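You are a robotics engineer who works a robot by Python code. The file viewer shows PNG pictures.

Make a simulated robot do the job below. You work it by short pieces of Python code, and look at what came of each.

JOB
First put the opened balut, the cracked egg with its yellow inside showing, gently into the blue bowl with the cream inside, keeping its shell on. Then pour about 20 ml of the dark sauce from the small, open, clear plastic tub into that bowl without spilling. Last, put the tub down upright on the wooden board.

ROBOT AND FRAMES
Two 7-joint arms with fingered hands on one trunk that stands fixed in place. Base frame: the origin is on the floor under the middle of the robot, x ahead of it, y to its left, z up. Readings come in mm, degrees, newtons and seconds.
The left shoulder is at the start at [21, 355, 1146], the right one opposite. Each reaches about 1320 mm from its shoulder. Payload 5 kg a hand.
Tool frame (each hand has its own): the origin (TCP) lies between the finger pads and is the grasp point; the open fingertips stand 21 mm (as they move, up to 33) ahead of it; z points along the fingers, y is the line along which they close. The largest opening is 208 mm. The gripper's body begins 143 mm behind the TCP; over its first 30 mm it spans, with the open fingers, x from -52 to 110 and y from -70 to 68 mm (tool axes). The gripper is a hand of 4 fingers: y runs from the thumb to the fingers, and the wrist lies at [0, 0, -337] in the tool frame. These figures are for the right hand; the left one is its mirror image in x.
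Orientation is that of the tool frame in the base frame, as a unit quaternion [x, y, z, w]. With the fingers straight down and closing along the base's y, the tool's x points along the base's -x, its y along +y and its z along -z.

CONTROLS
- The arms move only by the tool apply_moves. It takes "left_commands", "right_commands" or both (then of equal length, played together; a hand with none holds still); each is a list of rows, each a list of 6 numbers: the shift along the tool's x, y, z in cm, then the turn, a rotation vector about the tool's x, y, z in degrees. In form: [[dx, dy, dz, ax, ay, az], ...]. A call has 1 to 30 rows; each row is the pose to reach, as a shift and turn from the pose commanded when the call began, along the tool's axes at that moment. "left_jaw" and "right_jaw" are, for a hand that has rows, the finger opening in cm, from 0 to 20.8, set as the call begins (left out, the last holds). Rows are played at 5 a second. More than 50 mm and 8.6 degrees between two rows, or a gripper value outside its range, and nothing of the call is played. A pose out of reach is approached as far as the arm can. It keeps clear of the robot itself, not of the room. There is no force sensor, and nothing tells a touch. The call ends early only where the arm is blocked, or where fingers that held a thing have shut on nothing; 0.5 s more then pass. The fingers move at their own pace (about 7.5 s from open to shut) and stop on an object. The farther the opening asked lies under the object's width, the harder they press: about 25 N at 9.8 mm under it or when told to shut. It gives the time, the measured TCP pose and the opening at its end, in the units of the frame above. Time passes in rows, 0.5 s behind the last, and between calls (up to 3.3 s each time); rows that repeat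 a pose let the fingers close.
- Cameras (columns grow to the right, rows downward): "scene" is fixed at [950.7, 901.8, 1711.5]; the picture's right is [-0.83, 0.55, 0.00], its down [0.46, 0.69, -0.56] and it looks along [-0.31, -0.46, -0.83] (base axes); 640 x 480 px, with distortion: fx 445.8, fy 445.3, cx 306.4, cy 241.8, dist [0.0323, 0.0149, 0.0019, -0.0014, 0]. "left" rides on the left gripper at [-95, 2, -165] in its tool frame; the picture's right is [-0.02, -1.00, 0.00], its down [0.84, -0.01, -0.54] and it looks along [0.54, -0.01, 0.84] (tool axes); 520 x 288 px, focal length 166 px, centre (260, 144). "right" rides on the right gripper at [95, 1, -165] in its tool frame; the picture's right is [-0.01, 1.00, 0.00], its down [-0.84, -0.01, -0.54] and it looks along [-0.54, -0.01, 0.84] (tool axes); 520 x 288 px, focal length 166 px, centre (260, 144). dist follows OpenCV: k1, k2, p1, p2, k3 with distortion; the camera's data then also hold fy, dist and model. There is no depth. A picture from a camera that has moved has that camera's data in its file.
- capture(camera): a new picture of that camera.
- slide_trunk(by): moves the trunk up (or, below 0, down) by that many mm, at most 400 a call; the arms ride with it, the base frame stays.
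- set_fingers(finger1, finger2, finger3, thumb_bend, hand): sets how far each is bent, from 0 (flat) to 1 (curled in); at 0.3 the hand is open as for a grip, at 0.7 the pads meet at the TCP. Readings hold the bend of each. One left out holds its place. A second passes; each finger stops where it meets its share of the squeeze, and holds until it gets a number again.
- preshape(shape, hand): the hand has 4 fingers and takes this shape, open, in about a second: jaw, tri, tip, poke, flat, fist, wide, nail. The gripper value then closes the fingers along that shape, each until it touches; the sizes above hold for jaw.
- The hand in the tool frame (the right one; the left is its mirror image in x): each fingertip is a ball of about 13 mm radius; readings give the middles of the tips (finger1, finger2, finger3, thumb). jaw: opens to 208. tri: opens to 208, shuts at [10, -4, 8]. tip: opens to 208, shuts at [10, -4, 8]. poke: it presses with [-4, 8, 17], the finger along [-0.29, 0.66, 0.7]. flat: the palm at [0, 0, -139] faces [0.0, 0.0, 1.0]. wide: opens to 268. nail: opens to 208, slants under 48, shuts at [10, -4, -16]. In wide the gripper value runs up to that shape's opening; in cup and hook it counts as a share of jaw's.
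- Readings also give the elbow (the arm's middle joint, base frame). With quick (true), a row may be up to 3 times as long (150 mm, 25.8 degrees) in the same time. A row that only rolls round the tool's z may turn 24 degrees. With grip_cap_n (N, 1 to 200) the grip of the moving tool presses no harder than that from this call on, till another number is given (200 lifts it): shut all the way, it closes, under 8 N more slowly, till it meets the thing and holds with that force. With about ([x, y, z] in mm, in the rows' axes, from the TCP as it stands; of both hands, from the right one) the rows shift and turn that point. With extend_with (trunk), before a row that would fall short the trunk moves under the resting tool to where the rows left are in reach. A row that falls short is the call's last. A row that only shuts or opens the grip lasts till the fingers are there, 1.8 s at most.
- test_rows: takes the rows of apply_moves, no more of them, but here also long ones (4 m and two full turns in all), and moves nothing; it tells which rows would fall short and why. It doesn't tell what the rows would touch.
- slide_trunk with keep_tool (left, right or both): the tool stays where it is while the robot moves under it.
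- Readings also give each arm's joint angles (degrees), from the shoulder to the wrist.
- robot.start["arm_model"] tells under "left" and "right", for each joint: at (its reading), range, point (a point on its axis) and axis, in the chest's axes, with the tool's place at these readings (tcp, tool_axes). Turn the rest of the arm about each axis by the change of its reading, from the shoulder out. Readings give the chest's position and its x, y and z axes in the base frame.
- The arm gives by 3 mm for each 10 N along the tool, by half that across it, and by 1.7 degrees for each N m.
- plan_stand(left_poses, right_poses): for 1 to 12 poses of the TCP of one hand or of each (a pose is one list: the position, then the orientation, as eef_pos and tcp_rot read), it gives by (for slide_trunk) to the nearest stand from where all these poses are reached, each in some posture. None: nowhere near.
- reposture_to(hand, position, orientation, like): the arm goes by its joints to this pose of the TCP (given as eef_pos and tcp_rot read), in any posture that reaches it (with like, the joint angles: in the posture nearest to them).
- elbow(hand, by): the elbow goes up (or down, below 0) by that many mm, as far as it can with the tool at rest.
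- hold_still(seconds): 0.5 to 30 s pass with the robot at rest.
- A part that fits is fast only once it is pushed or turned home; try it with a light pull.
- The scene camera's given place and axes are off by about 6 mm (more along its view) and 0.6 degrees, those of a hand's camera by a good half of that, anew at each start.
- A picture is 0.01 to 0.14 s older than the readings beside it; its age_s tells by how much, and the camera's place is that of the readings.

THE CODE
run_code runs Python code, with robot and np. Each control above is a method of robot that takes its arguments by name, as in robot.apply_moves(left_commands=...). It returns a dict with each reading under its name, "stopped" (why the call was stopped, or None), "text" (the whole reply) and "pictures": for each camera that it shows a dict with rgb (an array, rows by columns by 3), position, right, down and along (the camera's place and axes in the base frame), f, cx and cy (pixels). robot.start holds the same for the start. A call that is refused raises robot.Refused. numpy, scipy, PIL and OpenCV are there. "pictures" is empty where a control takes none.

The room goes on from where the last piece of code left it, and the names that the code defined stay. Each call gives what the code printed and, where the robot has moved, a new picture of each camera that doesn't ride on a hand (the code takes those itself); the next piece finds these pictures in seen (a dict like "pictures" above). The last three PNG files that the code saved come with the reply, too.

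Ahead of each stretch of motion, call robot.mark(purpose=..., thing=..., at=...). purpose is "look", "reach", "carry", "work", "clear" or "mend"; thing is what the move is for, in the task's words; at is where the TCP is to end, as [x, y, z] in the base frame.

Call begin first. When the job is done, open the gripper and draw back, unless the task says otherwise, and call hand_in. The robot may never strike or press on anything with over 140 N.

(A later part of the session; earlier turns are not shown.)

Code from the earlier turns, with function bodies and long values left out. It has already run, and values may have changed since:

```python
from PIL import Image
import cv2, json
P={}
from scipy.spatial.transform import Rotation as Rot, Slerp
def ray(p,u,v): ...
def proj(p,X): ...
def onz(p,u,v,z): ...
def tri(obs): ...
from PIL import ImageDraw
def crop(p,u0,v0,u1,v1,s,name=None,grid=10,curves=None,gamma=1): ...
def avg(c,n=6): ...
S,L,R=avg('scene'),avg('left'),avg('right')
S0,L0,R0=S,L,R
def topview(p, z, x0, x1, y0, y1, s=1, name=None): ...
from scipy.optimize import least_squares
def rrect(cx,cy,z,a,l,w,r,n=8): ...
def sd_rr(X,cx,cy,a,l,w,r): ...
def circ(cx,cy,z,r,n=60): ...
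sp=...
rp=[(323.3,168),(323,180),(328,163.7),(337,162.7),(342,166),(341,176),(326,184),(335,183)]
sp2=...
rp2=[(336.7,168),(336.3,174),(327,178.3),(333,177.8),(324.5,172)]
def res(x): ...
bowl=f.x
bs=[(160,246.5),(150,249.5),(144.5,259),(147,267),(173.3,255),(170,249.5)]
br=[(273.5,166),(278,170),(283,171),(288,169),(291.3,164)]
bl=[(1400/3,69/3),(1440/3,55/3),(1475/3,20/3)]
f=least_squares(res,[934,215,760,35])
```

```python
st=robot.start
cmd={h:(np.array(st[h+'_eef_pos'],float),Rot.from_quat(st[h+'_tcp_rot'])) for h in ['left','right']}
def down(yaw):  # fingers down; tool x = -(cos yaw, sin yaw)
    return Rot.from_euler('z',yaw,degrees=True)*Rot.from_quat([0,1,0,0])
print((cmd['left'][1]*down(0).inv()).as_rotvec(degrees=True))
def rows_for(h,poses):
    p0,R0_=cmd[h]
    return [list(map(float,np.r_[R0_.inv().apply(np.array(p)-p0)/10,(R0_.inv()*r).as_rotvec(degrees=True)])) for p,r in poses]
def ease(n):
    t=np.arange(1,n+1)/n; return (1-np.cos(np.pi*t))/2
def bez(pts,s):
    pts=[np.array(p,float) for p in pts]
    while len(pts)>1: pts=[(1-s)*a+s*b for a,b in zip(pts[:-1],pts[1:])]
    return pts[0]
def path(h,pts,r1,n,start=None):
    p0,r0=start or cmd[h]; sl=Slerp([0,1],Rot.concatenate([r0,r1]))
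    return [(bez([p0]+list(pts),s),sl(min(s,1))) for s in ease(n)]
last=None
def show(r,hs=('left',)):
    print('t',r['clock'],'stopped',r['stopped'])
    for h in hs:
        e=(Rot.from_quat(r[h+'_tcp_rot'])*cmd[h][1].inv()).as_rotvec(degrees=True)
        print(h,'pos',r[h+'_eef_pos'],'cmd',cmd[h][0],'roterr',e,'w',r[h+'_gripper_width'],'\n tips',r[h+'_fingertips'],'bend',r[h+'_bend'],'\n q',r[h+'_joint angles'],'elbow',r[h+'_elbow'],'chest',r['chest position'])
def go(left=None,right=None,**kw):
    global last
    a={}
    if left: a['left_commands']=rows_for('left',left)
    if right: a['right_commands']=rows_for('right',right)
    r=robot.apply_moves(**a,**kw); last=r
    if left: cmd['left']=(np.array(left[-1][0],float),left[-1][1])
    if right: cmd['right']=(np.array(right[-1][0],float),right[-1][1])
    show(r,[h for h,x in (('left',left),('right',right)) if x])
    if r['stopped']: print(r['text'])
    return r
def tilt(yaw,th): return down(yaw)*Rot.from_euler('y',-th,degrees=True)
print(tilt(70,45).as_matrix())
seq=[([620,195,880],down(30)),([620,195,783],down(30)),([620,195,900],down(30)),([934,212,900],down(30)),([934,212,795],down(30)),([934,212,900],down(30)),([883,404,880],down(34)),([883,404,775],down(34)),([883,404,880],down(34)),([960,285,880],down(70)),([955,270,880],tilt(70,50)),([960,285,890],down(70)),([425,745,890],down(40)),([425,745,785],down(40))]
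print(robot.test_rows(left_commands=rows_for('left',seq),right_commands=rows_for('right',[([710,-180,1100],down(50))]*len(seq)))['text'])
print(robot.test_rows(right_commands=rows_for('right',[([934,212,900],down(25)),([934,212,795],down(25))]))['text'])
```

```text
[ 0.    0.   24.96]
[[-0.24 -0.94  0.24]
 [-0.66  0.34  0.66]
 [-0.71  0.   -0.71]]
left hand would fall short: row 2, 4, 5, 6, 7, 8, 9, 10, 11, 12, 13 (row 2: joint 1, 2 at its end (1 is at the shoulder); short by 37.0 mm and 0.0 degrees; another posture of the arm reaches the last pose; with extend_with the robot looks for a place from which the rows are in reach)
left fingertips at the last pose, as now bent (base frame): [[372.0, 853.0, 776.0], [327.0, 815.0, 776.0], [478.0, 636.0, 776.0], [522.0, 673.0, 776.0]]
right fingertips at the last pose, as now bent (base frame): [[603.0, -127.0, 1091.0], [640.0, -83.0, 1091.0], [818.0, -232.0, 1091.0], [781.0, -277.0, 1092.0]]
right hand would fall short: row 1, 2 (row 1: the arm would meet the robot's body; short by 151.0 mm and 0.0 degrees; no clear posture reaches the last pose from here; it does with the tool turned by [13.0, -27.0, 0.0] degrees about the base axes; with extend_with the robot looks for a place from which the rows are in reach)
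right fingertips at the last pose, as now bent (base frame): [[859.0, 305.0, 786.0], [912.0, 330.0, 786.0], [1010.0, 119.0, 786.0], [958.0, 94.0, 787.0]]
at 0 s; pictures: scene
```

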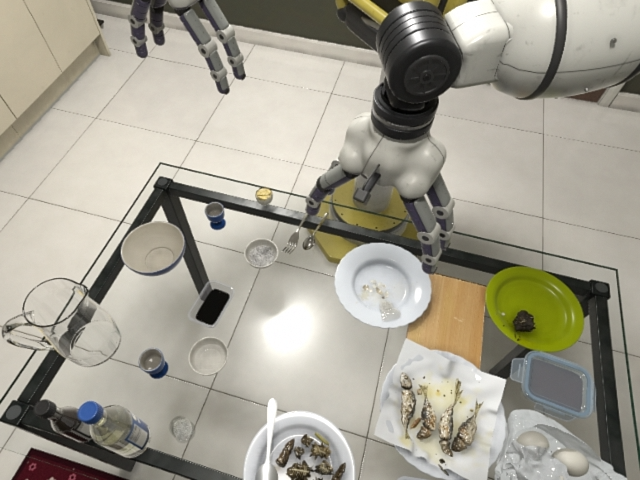

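```python
AM=st['arm_model']
chestp=np.array(st['chest position']);chestR=np.array(st['chest axes']).T
def fk(h,q,dz=0,full=False):
    m=AM[h];Rm=np.eye(3);t=np.zeros(3);pts=[]
    for i in range(7):
        p=np.array(m['point'][i]);a=np.array(m['axis'][i]);a=a/np.linalg.norm(a)
        pts.append(Rm@p+t)
        Ri=Rot.from_rotvec(a*np.radians(q[i]-m['at'][i])).as_matrix()
        t=Rm@(p-Ri@p)+t;Rm=Rm@Ri
    c=chestp+[0,0,dz]
    X=c+chestR@(Rm@np.array(m['tcp'])+t);Rt=Rot.from_matrix(chestR@Rm@np.array(m['tool_axes']).T)
    return (X,Rt,[c+chestR@p for p in pts]) if full else (X,Rt)
def ik(h,X,Rt,q0,dz=0,w=0.02):
    rg=np.array(AM[h]['range'])
    def res(q):
        x,r=fk(h,q,dz);return np.r_[x-X,5*(r*Rt.inv()).as_rotvec(degrees=True),w*(q-q0)]
    f=least_squares(res,np.clip(q0,rg[:,0]+4.1,rg[:,1]-4.1),bounds=(rg[:,0]+4,rg[:,1]-4))
    return f.x,np.linalg.norm(f.fun[:6])
q00=np.array(st['left_joint angles'])
for dz in [0,-150,-250]:
    q=q00;print('dz',dz)
    for X,Rt in seq:
        q,e=ik('left',np.array(X),Rt,q,dz);print(X,q.round(),round(e,1),fk('left',q,dz,True)[2][3].round())
print('other branch')
for dz in [0]:
    q=np.array([90,30,-90,90,-80,90,-40.])
    for X,Rt in seq:
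        q,e=ik('left',np.array(X),Rt,q,dz);print(X,q.round(),round(e,1),fk('left',q,dz,True)[2][3].round())
    q=np.array([90,30,90,90,80,90,-40.])
    for X,Rt in seq:
        q,e=ik('left',np.array(X),Rt,q,dz);print(X,q.round(),round(e,1),fk('left',q,dz,True)[2][3].round())
print(robot.plan_stand(left_poses=[list(map(float,np.r_[X,Rt.as_quat()])) for X,Rt in seq[:2]+seq[3:5]+seq[6:]])['text'])
```

```text
dz 0
[620, 195, 880] [-62. 143.  65. 113. -72.  72.   9.] 20.2 [ 406.  635. 1330.]
[620, 195, 783] [-62. 143.  54. 116. -77.  59.   9.] 41.6 [ 407.  638. 1324.]
[620, 195, 900] [-62. 143.  67. 112. -72.  75.   8.] 17.3 [ 406.  635. 1332.]
[934, 212, 900] [-62. 143.  58.  89. -69.  57. -16.] 141.9 [ 407.  637. 1326.]
[934, 212, 795] [-62. 143.  49.  93. -70.  46. -15.] 163.1 [ 407.  640. 1321.]
[934, 212, 900] [-62. 143.  58.  89. -69.  57. -16.] 141.9 [ 407.  637. 1326.]
[883, 404, 880] [-62. 143.  51.  78. -64.  69. -25.] 45.9 [ 407.  639. 1323.]
[883, 404, 775] [-62. 143.  41.  84. -63.  55. -25.] 68.4 [ 407.  642. 1317.]
[883, 404, 880] [-62. 143.  51.  78. -64.  69. -25.] 45.9 [ 407.  639. 1323.]
[960, 285, 880] [-62. 143.  54.  84. -67.  57.  17.] 130.0 [ 407.  638. 1324.]
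[955, 270, 880] [ -62.  143.   57.  103. -113.   72.   39.] 212.7 [ 407.  637. 1326.]
[960, 285, 890] [-62. 143.  55.  84. -67.  58.  17.] 128.5 [ 407.  638. 1325.]
[425, 745, 890] [  6. 131. -29. 118. -58.  57. -44.] 0.0 [  18.  753. 1466.]
[425, 745, 785] [ -2. 125. -30. 119. -67.  48. -39.] 0.0 [  64.  781. 1424.]
dz -150
[620, 195, 880] [-62. 143.  81. 106. -67.  90.   8.] 11.4 [ 403.  633. 1190.]
[620, 195, 783] [-62. 143.  70. 111. -70.  79.   8.] 13.8 [ 405.  634. 1184.]
[620, 195, 900] [-62. 143.  83. 105. -66.  92.   8.] 12.3 [ 402.  633. 1191.]
[934, 212, 900] [-62. 143.  71.  83. -70.  71. -17.] 134.9 [ 405.  634. 1184.]
[934, 212, 795] [-62. 143.  62.  87. -69.  62. -17.] 137.1 [ 406.  636. 1179.]
[934, 212, 900] [-62. 143.  71.  83. -70.  71. -17.] 134.9 [ 405.  634. 1184.]
[883, 404, 880] [-62. 143.  67.  71. -68.  86. -26.] 38.6 [ 406.  635. 1182.]
[883, 404, 775] [-62. 143.  56.  76. -65.  74. -26.] 40.8 [ 407.  637. 1175.]
[883, 404, 880] [-62. 143.  67.  71. -68.  86. -26.] 38.6 [ 406.  635. 1182.]
[960, 285, 880] [-62. 143.  68.  78. -69.  72.  17.] 120.3 [ 405.  635. 1182.]
[955, 270, 880] [ -62.  143.   69.  100. -112.   84.   32.] 193.1 [ 405.  634. 1183.]
[960, 285, 890] [-62. 143.  69.  77. -69.  73.  17.] 120.6 [ 405.  634. 1183.]
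[425, 745, 890] [ 20. 126. -19. 112. -57.  81. -43.] 0.0 [ -43.  775. 1279.]
[425, 745, 785] [ 18. 122. -26. 117. -64.  72. -39.] 0.0 [ -26.  795. 1250.]
dz -250
[620, 195, 880] [-61. 143.  90. 101. -64.  99.   7.] 21.3 [ 398.  632. 1100.]
[620, 195, 783] [-62. 143.  81. 106. -67.  90.   8.] 11.5 [ 403.  633. 1090.]
[620, 195, 900] [-60. 143.  90. 100. -63.  99.   7.] 24.5 [ 392.  632. 1110.]
[934, 212, 900] [-62. 143.  80.  80. -71.  79. -17.] 144.0 [ 403.  633. 1090.]
[934, 212, 795] [-62. 143.  71.  83. -70.  71. -17.] 134.7 [ 405.  634. 1084.]
[934, 212, 900] [-62. 143.  80.  80. -71.  79. -17.] 144.0 [ 403.  633. 1090.]
[883, 404, 880] [-62. 143.  78.  67. -72.  96. -26.] 49.0 [ 404.  633. 1088.]
[883, 404, 775] [-62. 143.  66.  71. -68.  86. -26.] 38.4 [ 406.  635. 1081.]
[883, 404, 880] [-62. 143.  78.  67. -72.  96. -26.] 49.0 [ 404.  633. 1088.]
[960, 285, 880] [-62. 143.  77.  74. -71.  81.  16.] 127.9 [ 404.  633. 1088.]
[955, 270, 880] [ -62.  143.   77.   98. -113.   90.   26.] 191.6 [ 404.  633. 1088.]
[960, 285, 890] [-62. 143.  78.  74. -72.  81.  16.] 129.3 [ 404.  633. 1088.]
[425, 745, 890] [ 22. 106.   5. 106. -67. 111. -32.] 0.0 [   1.  843. 1045.]
[425, 745, 785] [ 32. 108. -17. 113. -69.  98. -34.] 0.0 [ -29.  842. 1041.]
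other branch
[620, 195, 880] [ 98.  37. -91. 110. -83.  92.  13.] 0.0 [ 446.  633. 1200.]
[620, 195, 783] [ 92.  37. -95. 110. -90.  86.  13.] 0.0 [ 449.  634. 1153.]
[620, 195, 900] [ 99.  37. -90. 109. -82.  93.  13.] 0.0 [ 445.  632. 1209.]
[934, 212, 900] [ 97.  14. -92.  47. -85.  94. -27.] 0.0 [ 522.  439. 1202.]
[934, 212, 795] [ 91.  14. -94.  48. -87.  88. -26.] 0.0 [ 524.  444. 1149.]
[934, 212, 900] [ 97.  14. -92.  47. -85.  94. -27.] 0.0 [ 522.  438. 1202.]
[883, 404, 880] [ 96.  34. -93.  65. -86.  93. -25.] 0.0 [ 460.  612. 1191.]
[883, 404, 775] [ 90.  35. -95.  66. -88.  86. -25.] 0.0 [ 461.  614. 1143.]
[883, 404, 880] [ 96.  34. -93.  65. -86.  93. -25.] 0.0 [ 460.  612. 1191.]
[960, 285, 880] [ 96.  15. -93.  41. -85.  93.   5.] 0.0 [ 520.  453. 1191.]
[955, 270, 880] [  98.    2. -115.   54. -112.  100.   29.] 0.0 [ 528.  339. 1201.]
[960, 285, 890] [ 96.  15. -91.  40. -87.  94.   5.] 0.0 [ 520.  452. 1191.]
[425, 745, 890] [ 99.  99. -87. 118. -86. 100. -30.] 0.0 [ -23.  864. 1140.]
[425, 745, 785] [ 93. 100. -96. 119. -92.  88. -31.] 0.0 [ -31.  864. 1138.]
[620, 195, 880] [ 126.  -19.  143.   91.   59.   85. -106.] 201.9 [ 433.  211. 1410.]
[620, 195, 783] [ 118.  -19.  143.   90.   65.   80. -110.] 201.1 [ 468.  211. 1345.]
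[620, 195, 900] [ 128.  -19.  143.   90.   58.   86. -105.] 201.6 [ 425.  211. 1422.]
[934, 212, 900] [110. -19. 143.  36.  42.  84. -64.] 18.5 [ 492.  211. 1280.]
[934, 212, 795] [103. -19. 143.  36.  42.  78. -64.] 21.3 [ 504.  211. 1226.]
[934, 212, 900] [110. -19. 143.  36.  42.  84. -64.] 18.5 [ 492.  211. 1280.]
[883, 404, 880] [119. -17. 142.  65.  43.  69. -82.] 0.0 [ 468.  231. 1359.]
[883, 404, 775] [113. -17. 143.  66.  46.  63. -83.] 0.0 [ 489.  231. 1306.]
[883, 404, 880] [119. -17. 141.  65.  45.  70. -82.] 0.0 [ 468.  228. 1356.]
[960, 285, 880] [109. -18. 137.  41.  47.  80. -31.] 0.0 [ 496.  222. 1276.]
[955, 270, 880] [ 91. -19. 143.   6.  -6.  92.  -0.] 69.1 [ 510.  211. 1123.]
[960, 285, 890] [111. -16. 143.  40.  41.  79. -29.] 0.0 [ 495.  233. 1290.]
[425, 745, 890] [ 158.   15.  137.  118.    7.   36. -100.] 0.0 [ 225.  513. 1586.]
[425, 745, 785] [ 151.   22.  141.  119.    8.   25. -101.] 0.0 [ 275.  569. 1533.]
by: None
at 0 s; pictures: scene
```

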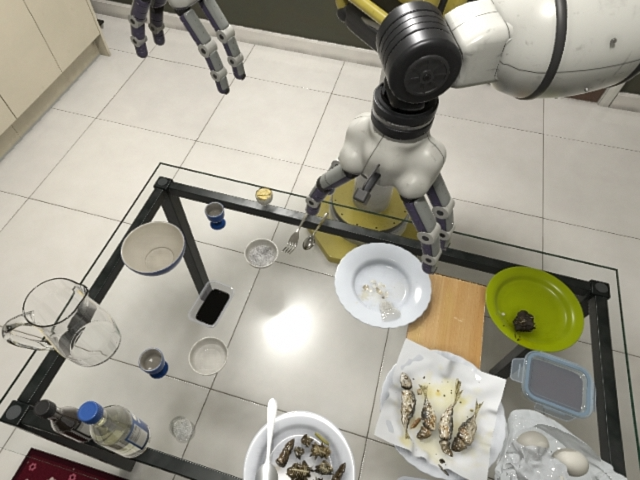

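```python
for X,Rt in seq:
    print(X,robot.plan_stand(left_poses=[list(map(float,np.r_[X,Rt.as_quat()]))])['text'])
for seed in ([98,37,-91,110,-83,92,13],[130,35,-120,110,-65,92,13],[70,37,-70,110,-100,92,13]):
    q1,e=ik('left',np.array([620,200,900]),down(30),np.array(seed,float));print(q1,e)
    for s in np.linspace(0,1,11):
        X,Rt,pts=fk('left',q00+(q1-q00)*s,0,True);print(round(s,1),X.round(),Rt.apply([0,0,1]),pts[3].round(),pts[5].round())
```

```text
[620, 195, 880] by: 0.0
[620, 195, 783] by: 0.0
[620, 195, 900] by: 0.0
[934, 212, 900] by: 0.0
[934, 212, 795] by: 0.0
[934, 212, 900] by: 0.0
[883, 404, 880] by: 0.0
[883, 404, 775] by: 0.0
[883, 404, 880] by: 0.0
[960, 285, 880] by: None
[955, 270, 880] by: 0.0
[960, 285, 890] by: None
[425, 745, 890] by: 0.0
[425, 745, 785] by: 0.0
[ 98.93  37.52 -90.04 109.66 -81.67  92.65  12.33] 0.0001881877398110098
0.0 [ 583.  575. 1069.] [-0.  0. -1.] [ 149.  759. 1431.] [ 583.  574. 1407.]
0.1 [ 549.  650. 1051.] [ 0.04 -0.08 -1.  ] [  83.  805. 1379.] [ 537.  676. 1387.]
0.2 [ 524.  686. 1008.] [ 0.06 -0.18 -0.98] [  43.  839. 1309.] [ 504.  746. 1340.]
0.3 [517. 680. 955.] [ 0.07 -0.29 -0.96] [  33.  859. 1230.] [ 495.  777. 1277.]
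0.4 [529. 637. 906.] [ 0.05 -0.38 -0.92] [  55.  865. 1154.] [ 512.  767. 1216.]
0.5 [553. 566. 871.] [ 0.01 -0.45 -0.89] [ 105.  857. 1094.] [ 549.  718. 1172.]
0.6 [578. 478. 855.] [-0.04 -0.47 -0.88] [ 175.  835. 1059.] [ 593.  638. 1152.]
0.7 [598. 386. 856.] [-0.09 -0.44 -0.89] [ 255.  800. 1053.] [ 630.  534. 1158.]
0.8 [609. 303. 867.] [-0.12 -0.34 -0.93] [ 333.  754. 1079.] [ 649.  419. 1181.]
0.9 [614. 239. 882.] [-0.09 -0.19 -0.98] [ 398.  699. 1133.] [ 644.  304. 1212.]
1.0 [620. 200. 900.] [ 0.  0. -1.] [ 442.  636. 1210.] [ 620.  200. 1237.]
[ 119.68   33.59 -115.89  109.65  -69.3    74.63    7.66] 0.0014364338275142641
0.0 [ 583.  575. 1069.] [-0.  0. -1.] [ 149.  759. 1431.] [ 583.  574. 1407.]
0.1 [ 550.  651. 1049.] [ 0.06 -0.11 -0.99] [  75.  807. 1377.] [ 531.  688. 1383.]
0.2 [ 531.  678. 1002.] [ 0.1  -0.25 -0.96] [  32.  842. 1300.] [ 497.  761. 1326.]
0.3 [534. 654. 946.] [ 0.12 -0.39 -0.91] [  29.  861. 1216.] [ 493.  786. 1254.]
0.4 [555. 588. 902.] [ 0.1  -0.51 -0.85] [  63.  865. 1142.] [ 521.  760. 1190.]
0.5 [583. 493. 878.] [ 0.05 -0.59 -0.81] [ 127.  852. 1091.] [ 567.  692. 1150.]
0.6 [604. 387. 874.] [-0.03 -0.61 -0.79] [ 209.  825. 1076.] [ 614.  592. 1142.]
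0.7 [610. 289. 880.] [-0.1  -0.55 -0.83] [ 293.  785. 1099.] [ 644.  476. 1159.]
0.8 [606. 218. 886.] [-0.13 -0.43 -0.89] [ 363.  734. 1158.] [ 652.  362. 1187.]
0.9 [606. 186. 889.] [-0.1  -0.24 -0.97] [ 406.  675. 1246.] [ 640.  266. 1215.]
1.0 [620. 200. 900.] [-0.  0. -1.] [ 414.  610. 1349.] [ 620.  200. 1237.]
[ 81.78  34.91 -68.75 109.66 -91.1  107.74  13.3 ] 0.0017788120817840687
0.0 [ 583.  575. 1069.] [-0.  0. -1.] [ 149.  759. 1431.] [ 583.  574. 1407.]
0.1 [ 548.  649. 1050.] [ 0.02 -0.06 -1.  ] [  90.  806. 1376.] [ 541.  670. 1387.]
0.2 [ 520.  688. 1008.] [ 0.02 -0.14 -0.99] [  52.  840. 1305.] [ 511.  736. 1342.]
0.3 [507. 690. 955.] [ 0.02 -0.23 -0.97] [  42.  859. 1225.] [ 501.  768. 1283.]
0.4 [512. 659. 903.] [-0.01 -0.31 -0.95] [  59.  865. 1147.] [ 513.  764. 1224.]
0.5 [530. 601. 863.] [-0.04 -0.37 -0.93] [ 102.  856. 1079.] [ 545.  725. 1177.]
0.6 [556. 524. 841.] [-0.09 -0.39 -0.92] [ 165.  832. 1031.] [ 585.  654. 1151.]
0.7 [582. 437. 837.] [-0.12 -0.36 -0.93] [ 241.  795. 1007.] [ 623.  557. 1149.]
0.8 [602. 350. 849.] [-0.13 -0.28 -0.95] [ 321.  746. 1010.] [ 646.  443. 1169.]
0.9 [614. 269. 871.] [-0.1  -0.16 -0.98] [ 395.  686. 1041.] [ 646.  321. 1203.]
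1.0 [620. 200. 900.] [ 0. -0. -1.] [ 456.  619. 1094.] [ 620.  200. 1237.]
at 0 s; pictures: scene
```

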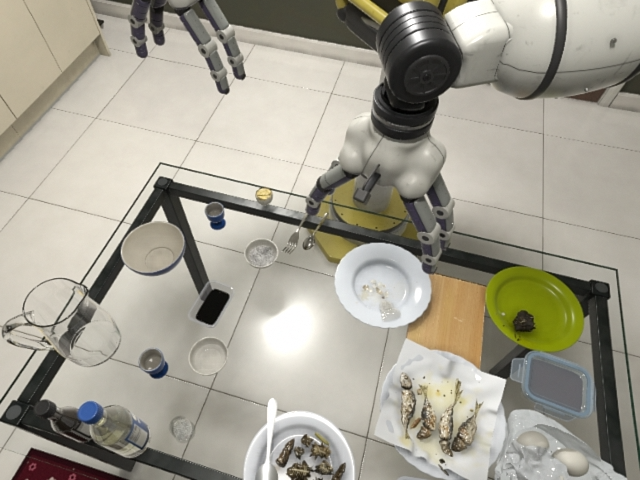

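```python
robot.mark(purpose='clear',thing='right hand, out of the way to the opened balut',at=[720,-170,1070])
n=12
r=go(left=path('left',[cmd['left'][0]],down(30),n),right=path('right',[[720,-170,1070]],down(52),n),left_jaw=5.6,grip_cap_n=4)
```

```text
t 2.9 stopped None
left pos [583.7, 575.8, 1070.8] cmd [ 583.4  575.5 1070.9] roterr [-0.33 -0.09 -0.09] w 56.5 
 tips [[-28.8, 38.1, 8.2], [28.7, 38.6, 7.0], [29.0, -37.6, 8.1], [-29.2, -42.3, 7.8]] bend [0.6, 0.6, 0.61, 0.58] 
 q [-17.4, 126.3, 24.5, 104.7, -55.8, 84.0, -33.8] elbow [148.4, 758.7, 1435.0] chest [0.7, 0.1, 1145.1]
right pos [719.5, -169.4, 1070.1] cmd [ 720. -170. 1070.] roterr [ 0.05 -0.1  -0.3 ] w 208.0 
 tips [[28.5, 116.4, 9.3], [-29.1, 116.1, 8.9], [-28.5, -115.8, 9.3], [29.2, -117.4, 7.9]] bend [0.3, 0.3, 0.3, 0.3] 
 q [110.8, 27.0, -90.2, 85.9, -72.2, 100.2, 98.9] elbow [462.0, -553.4, 1311.6] chest [0.7, 0.1, 1145.1]
at 3 s; pictures: scene
```

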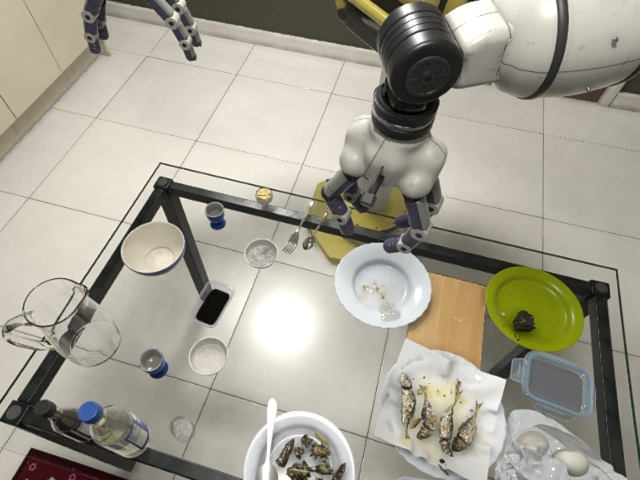

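```python
L1=avg('left',3);R1=avg('right');S1=avg('scene')
robot.mark(purpose='reach',thing='opened balut',at=[620,196,783])
r=robot.reposture_to(hand='left',position=[620,196,940],orientation=list(map(float,down(30).as_quat())),like=[103,37,-91,108,-78,94,12])
cmd['left']=(np.array([620.,196,940]),down(30));show(r)
L2=avg('left');R2=avg('right');S2=avg('scene')
crop(L2,0,0,520,288,3,'a.png',grid=50)
crop(R2,0,0,520,288,3,'b.png',grid=50)
```

```text
t 12.0 stopped None
left pos [620.1, 196.4, 940.4] cmd [620. 196. 940.] roterr [0.02 0.36 0.16] w 56.5 
 tips [[-29.1, 40.7, 7.0], [28.6, 41.1, 8.3], [29.5, -40.0, 8.2], [-29.0, -39.6, 8.0]] bend [0.59, 0.59, 0.6, 0.59] 
 q [103.0, 36.7, -90.7, 108.2, -77.7, 93.5, 12.0] elbow [439.7, 629.8, 1243.3] chest [-0.0, 0.4, 1146.5]
at 12 s; pictures: scene, a.png, b.png
```

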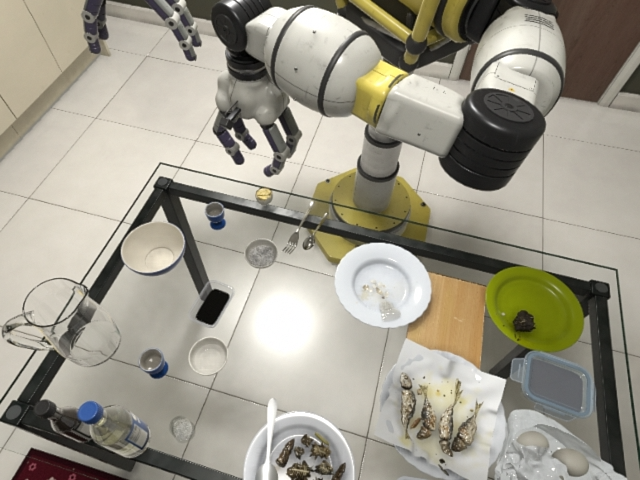

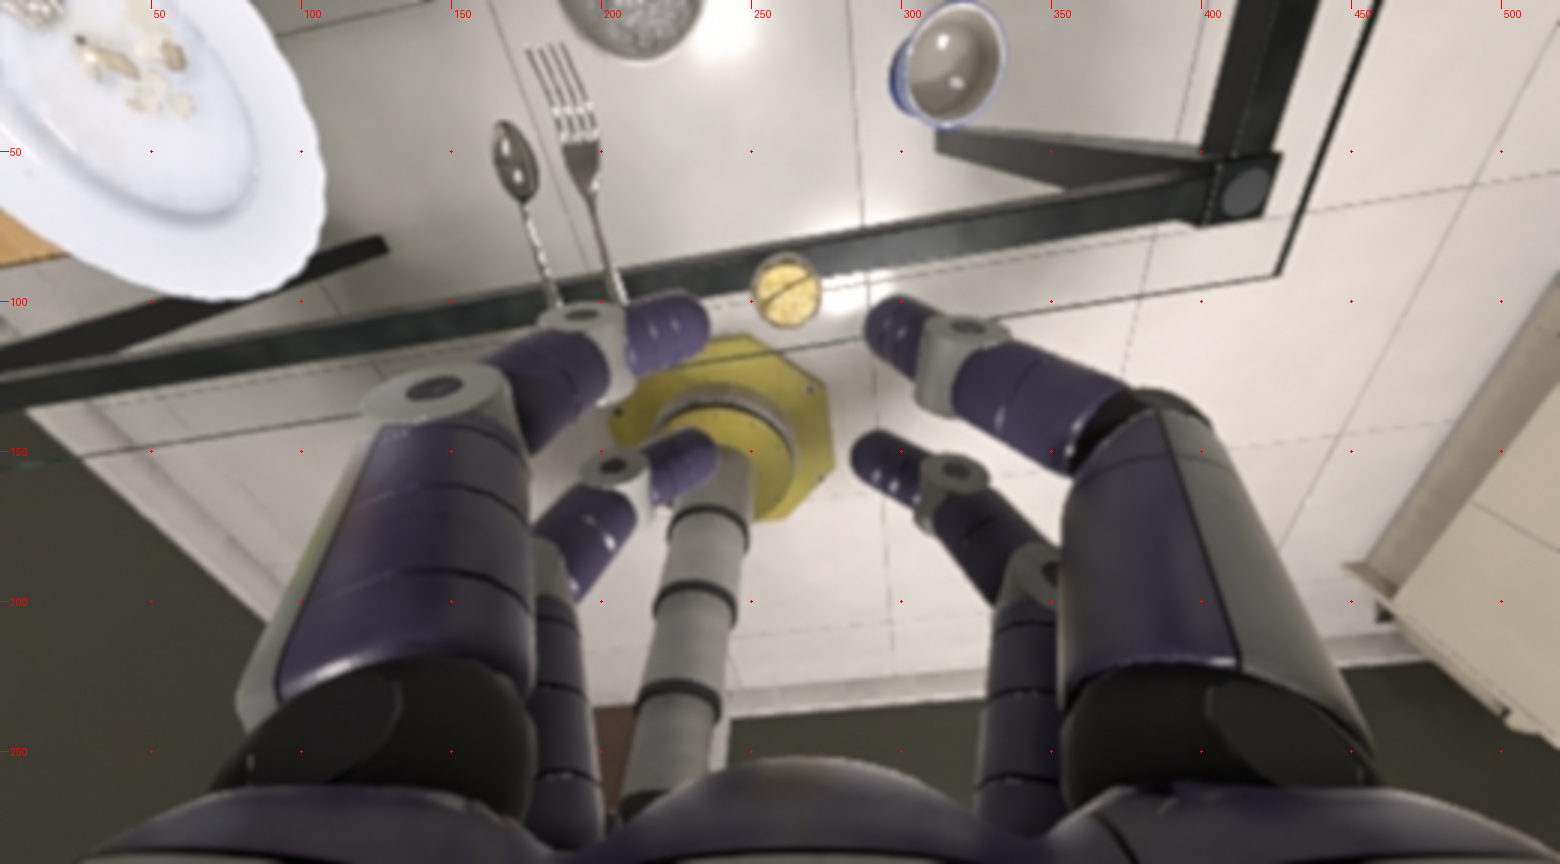

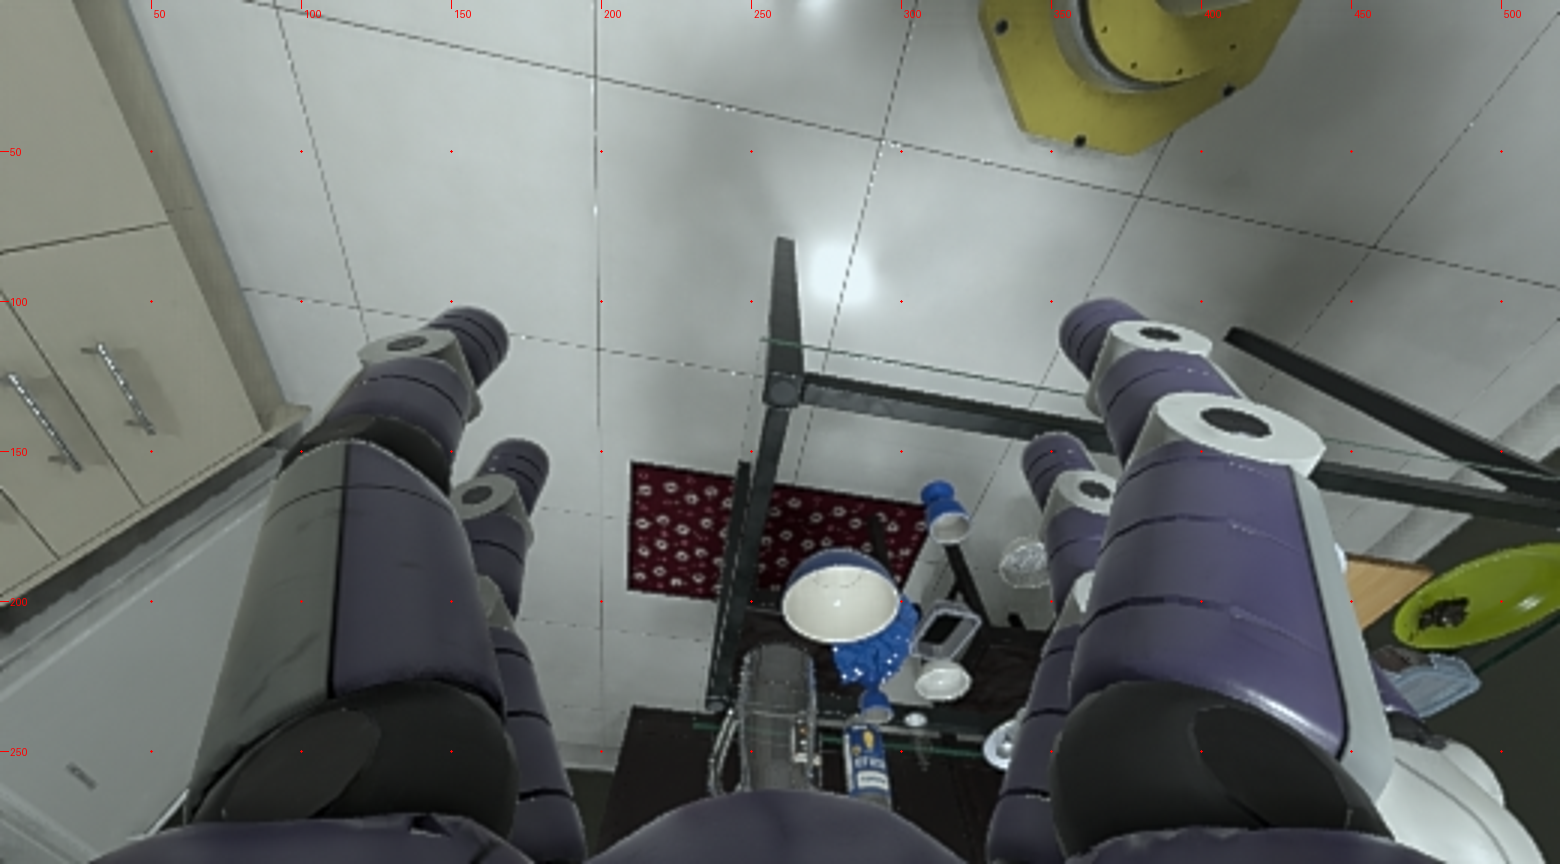

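```python
def toolcam(p,pos,quat):
    Rt=Rot.from_quat(quat).inv();q=dict(p)
    q['position']=Rt.apply(np.array(p['position'])-pos)
    for k in ['right','down','along']: q[k]=Rt.apply(p[k])
    return q
rr=robot.capture(camera='left')
TL=toolcam(L2,rr['left_eef_pos'],rr['left_tcp_rot']) if 'left_eef_pos' in rr else toolcam(L2,r['left_eef_pos'],r['left_tcp_rot'])
print({k:np.round(v,4).tolist() for k,v in TL.items() if k!='rgb'})
def onx(p,u,v,x):
    o,d=ray(p,u,v);return o+d*(x-o[0])/d[0]
for u,v,x in [(193,104.3,-41),(145,128.5,-42),(322.3,108.5,-41),(204,155,17),(318,156,17),(350,190,16)]: print(onx(TL,u,v,x))
print('open');
for u,v,x in [(410/3,323/3,-41),(340/3,405/3,-42),(478/3,478/3,17),(1094/3,486/3,17)]: print(onx(TL,u,v,x))
def ball(p,c,rad):
    d=np.array(c)-p['position'];d/=np.linalg.norm(d);a=np.cross(d,[0.1,0.9,0.3]);a/=np.linalg.norm(a);b=np.cross(d,a)
    t=np.linspace(0,2*np.pi,40)[:,None];return np.array(c)+rad*(np.cos(t)*a+np.sin(t)*b)
crop(TL,170,70,350,190,7,'a.png',curves=[ball(TL,c,13) for c in [(-29,40.5,8),(29,40.5,8),(29,-40.3,8),(-29,-40,8)]])
crop(L2,243,78,281,116,24,'b.png',grid=5)
crop(S2,205,95,310,215,9,'c.png',grid=5)
```

```text
{'position': [-96.9279, 2.2726, -163.9067], 'right': [-0.0132, -0.9999, -0.0027], 'down': [0.8434, -0.0098, -0.5371], 'along': [0.5371, -0.0094, 0.8435], 'f': 165.9, 'cx': 260.0, 'cy': 144.0, 'age_s': 0.039}
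[-41.    67.43  -4.12]
[-42.    82.72 -58.68]
[-41.   -58.6  -11.62]
[17.   64.72 -9.68]
[ 17.   -66.77  -9.61]
[ 16.   -79.72 -61.42]
open
[-41.   115.94 -15.2 ]
[-42.    97.83 -68.36]
[ 17.   111.34 -18.45]
[  17.   -115.52  -19.98]
at 12 s; pictures: a.png, b.png, c.png
```

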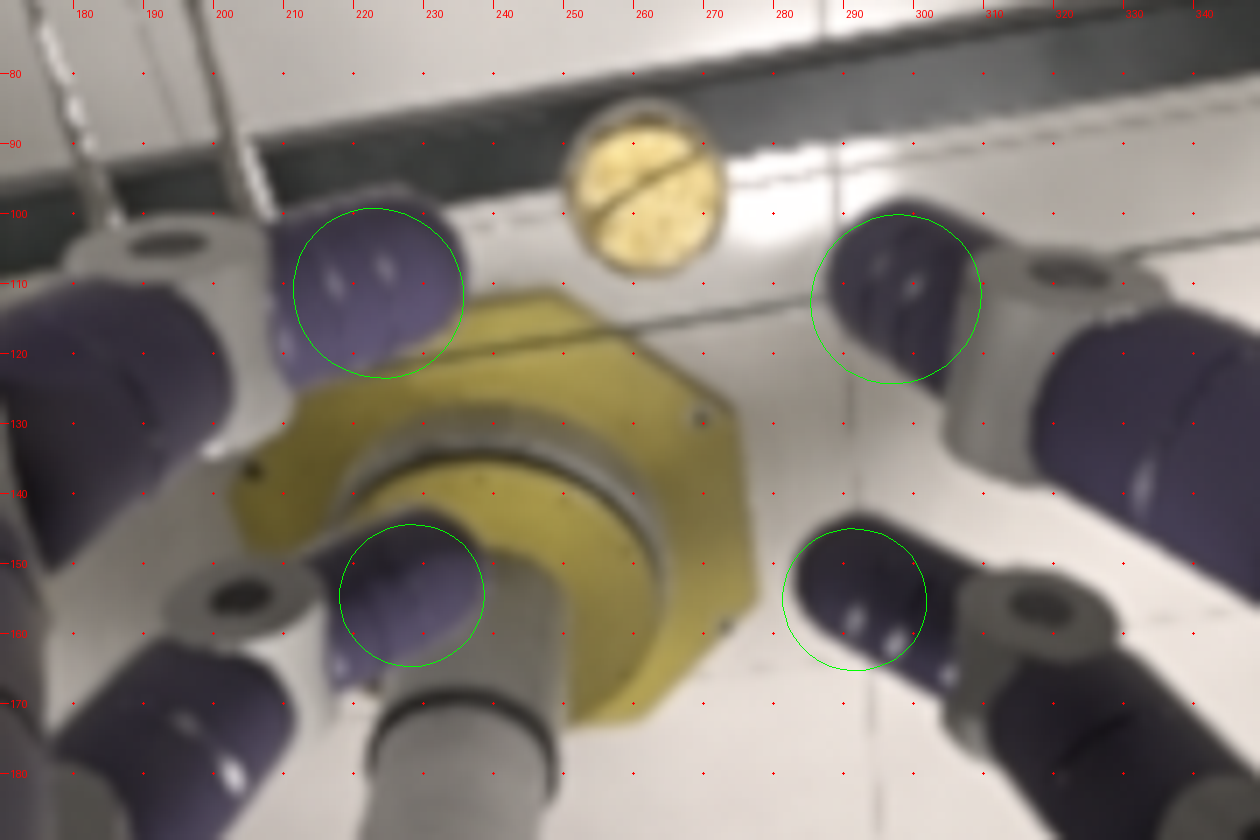

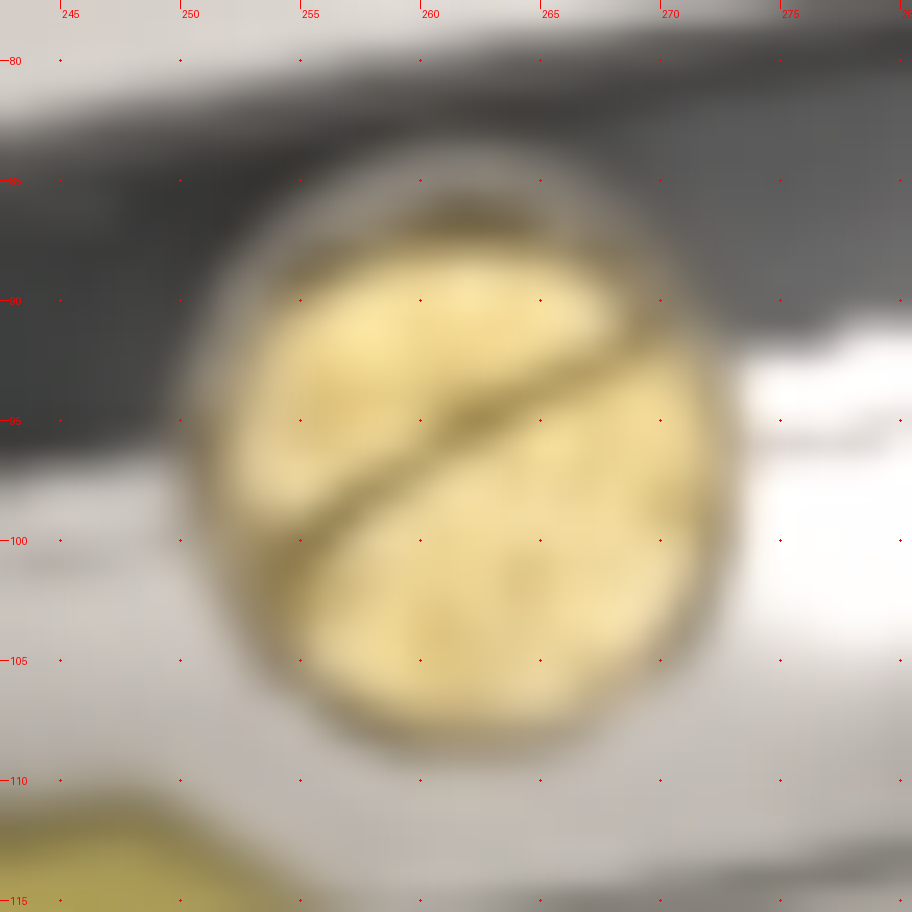

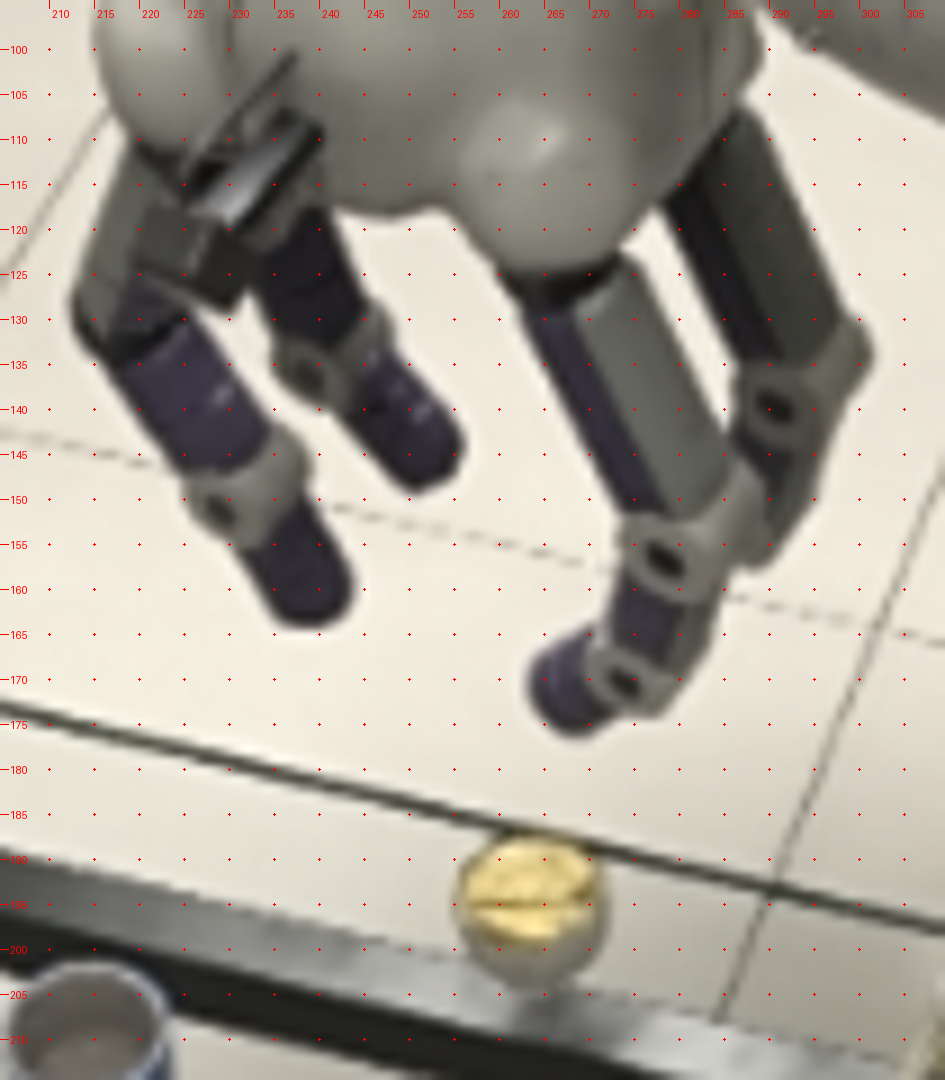

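```python
crop(R2,255,175,335,225,16,'a.png',grid=5,curves=[circ(*bowl),circ(933.6,212,762,35)])
crop(L0,440,0,520,55,16,'b.png',grid=5,curves=[circ(*bowl),circ(933.6,212,762,35)])
crop(S2,112,212,192,282,16,'c.png',grid=5,curves=[circ(*bowl),circ(933.6,212,762,35)])
print('eggtop',tri([(S2,263.3,193.2),(R0,330.8,90.8),(L2,261.9,97.6)]))
print('crease',tri([(S2,263.3,195),(R0,331.8,91.3),(L2,261.5,95.2)]))
print('glass corner',tri([(S,159.7,162.5),(R,644/3-.5,302/3-.5),(L,1462/3-.5,337/3-.5),(L2,1279/3-.5,274/3-.5),(R2,763/3-.5,339/3-.5)]))
```

```text
eggtop (array([621.44, 195.31, 791.  ]), [0.7, 0.8, 1.4])
crease (array([623.23, 198.83, 788.76]), [0.4, 2.7, 2.9])
glass corner (array([ 800.24, -103.9 ,  747.29]), [1.9, 0.3, 1.0, 2.0, 0.5])
at 12 s; pictures: a.png, b.png, c.png
```

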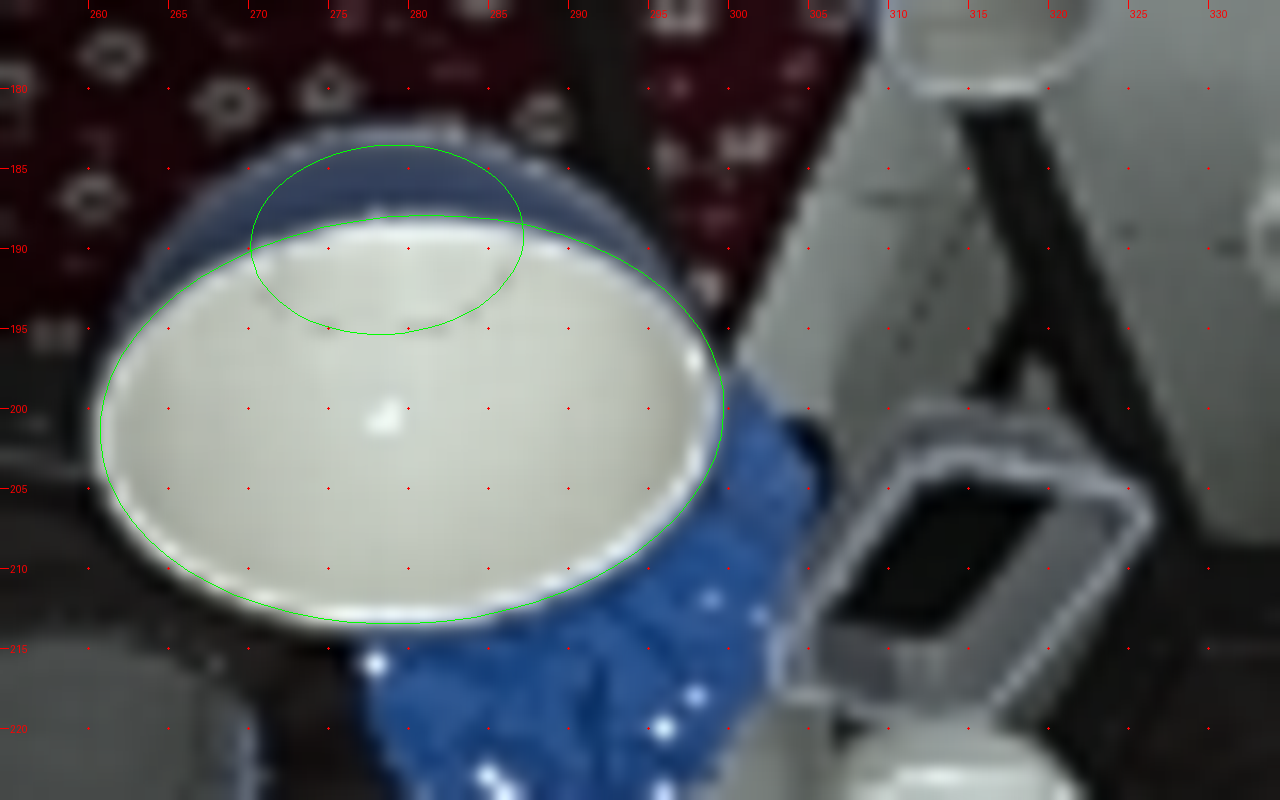

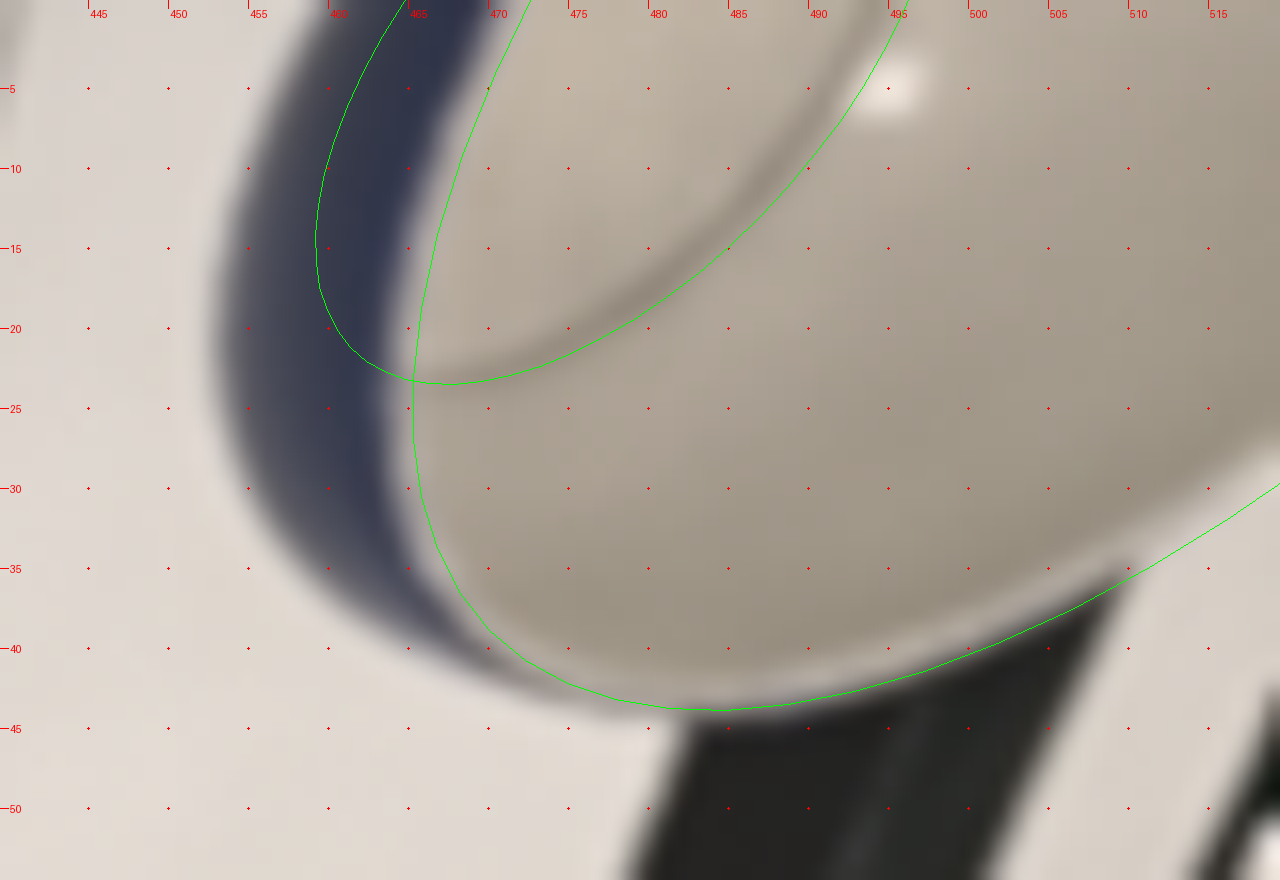

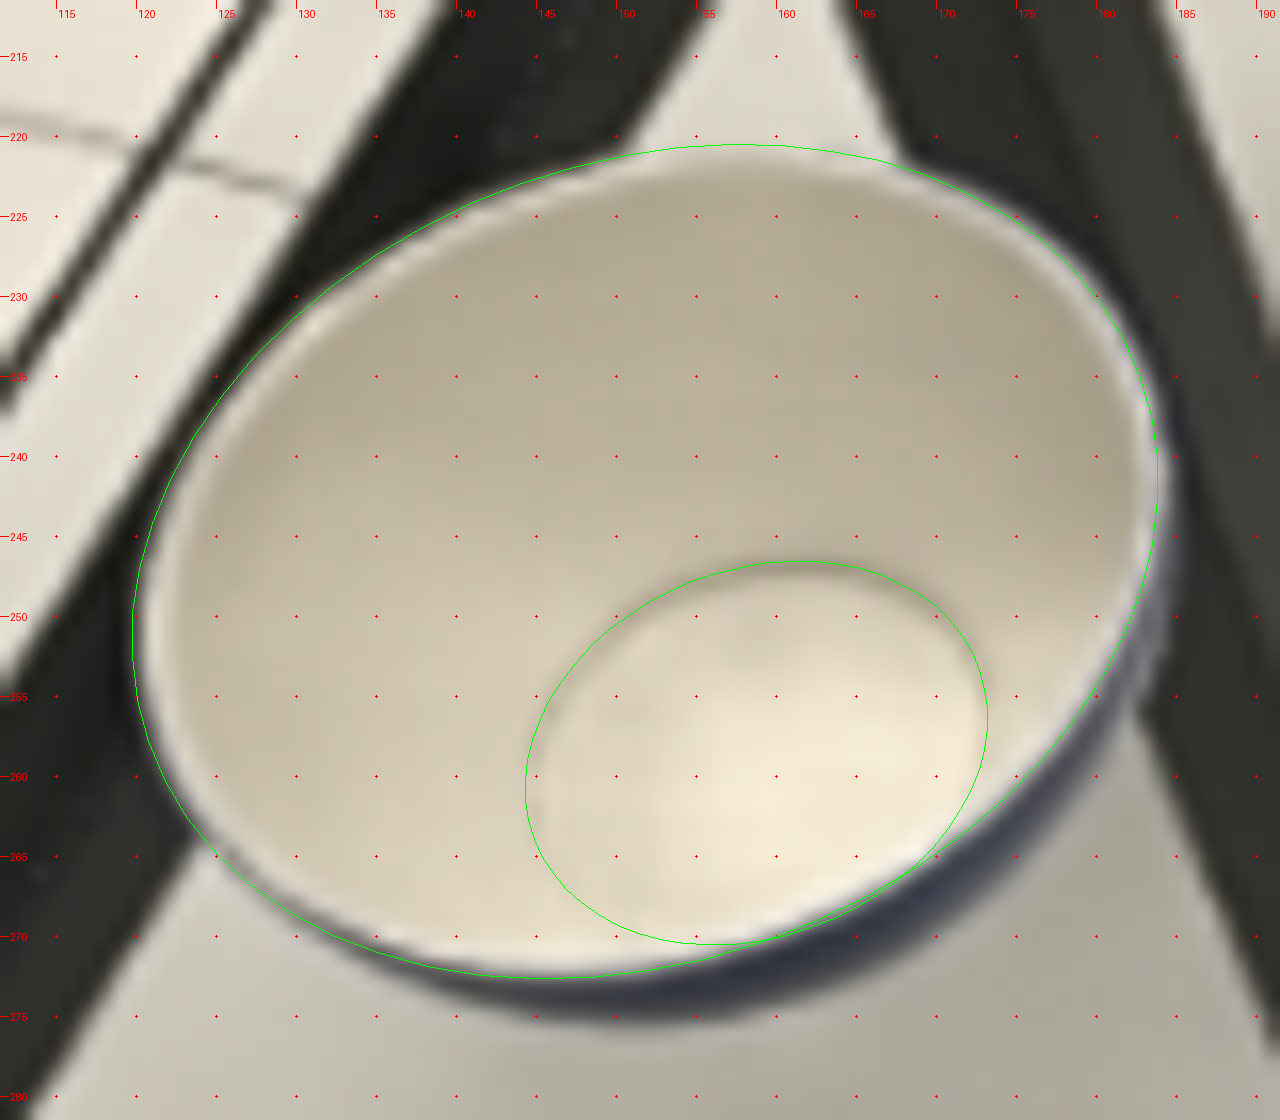

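```python
sil={'S':(S2,[(151,275.8),(160,274.5),(170,269.7),(178,262),(182.5,255),(185,247),(140,274.3),(131,270)]),
 'L':(L0,[(459.5,0),(455,10),(452.7,21),(454.5,30),(460,36.7),(468,41.3)]),
 'R':(R2,[(279,181.8),(270,184.3),(264,189.8),(261,196),(288,183.8),(294,188.5),(298,194)])}
for k,(p,pp) in sil.items():
    print(k,[(z,round(min(np.linalg.norm(onz(p,u,v,z)[:2]-bowl[:2]) for u,v in pp))) for z in range(755,825,5)])
# egg: spheroid from outlines
es=[(S2,[(254.8,195),(256,199.5),(259,203),(263.5,204.8),(268,203),(271.3,199),(272.3,195)]),
    (L2,[(249.8,95.5),(251.5,89),(256,84.8),(262,83.2),(267.5,85.5),(271.5,90),(273.2,96)]),
    (R0,[(320.7,91),(321.8,86.5),(324.5,83),(328,81.5),(333,81.5)])]
def res(x):
    cx,cy,cz,a,c=x;out=[]
    for p,pp in es:
        for u,v in pp:
            o,d=ray(p,u,v);s=np.array([1,1,a/c]);o=(o-[cx,cy,cz])*s;d=d*s;d/=np.linalg.norm(d)
            out.append(np.linalg.norm(np.cross(o,d))-a)
    return out+[0.3*(c-1.15*a)]
f=least_squares(res,[621,195,775,23,26]);print(f.x,f.fun)
```

```text
S [(755, 42), (760, 45), (765, 48), (770, 51), (775, 55), (780, 58), (785, 61), (790, 64), (795, 67), (800, 70), (805, 72), (810, 73), (815, 74), (820, 75)]
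L [(755, 39), (760, 43), (765, 48), (770, 52), (775, 57), (780, 61), (785, 65), (790, 67), (795, 70), (800, 71), (805, 72), (810, 74), (815, 76), (820, 78)]
R [(755, 38), (760, 43), (765, 48), (770, 53), (775, 57), (780, 61), (785, 64), (790, 66), (795, 68), (800, 71), (805, 72), (810, 73), (815, 74), (820, 76)]
[621.17 195.14 781.17  23.23  26.26] [-0.26 -0.71 -0.45  0.6  -0.61 -0.38  0.69 -0.97  0.05  0.4   1.09  0.25 -0.02  0.13 -0.15 -0.35  0.42  0.    0.27 -0.14]
at 12 s; pictures: none, as the robot has not moved
```

```python
robot.mark(purpose='reach',thing='opened balut',at=[621,195,794])
r=go(left=path('left',[[621,195,850],[621,195,794]],down(30),10),left_jaw=4.2)
L3=avg('left');S3=avg('scene');R3=avg('right',3)
def tipsw(r,h='left'): return Rot.from_quat(r[h+'_tcp_rot']).apply(r[h+'_fingertips'])+r[h+'_eef_pos']
crop(L3,170,70,350,190,7,'a.png',curves=[ball(L3,c,13) for c in tipsw(r)]+[circ(621.2,195.1,781,23.2)])
crop(S3,220,155,310,225,14,'b.png',grid=5,curves=[ball(S3,c,13) for c in tipsw(r)])
```

```text
t 14.2 stopped None
left pos [621.2, 195.9, 793.0] cmd [621. 195. 794.] roterr [0.02 0.36 0.16] w 39.8 
 tips [[-28.4, 34.3, 9.3], [28.4, 34.0, 8.7], [28.5, -33.4, 8.9], [-29.2, -34.2, 8.1]] bend [0.62, 0.62, 0.62, 0.63] 
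 q [94.1, 37.0, -96.5, 110.1, -88.1, 85.1, 13.0] elbow [449.7, 632.7, 1169.0] chest [1.1, -0.0, 1145.5]
at 14 s; pictures: scene, a.png, b.png
```

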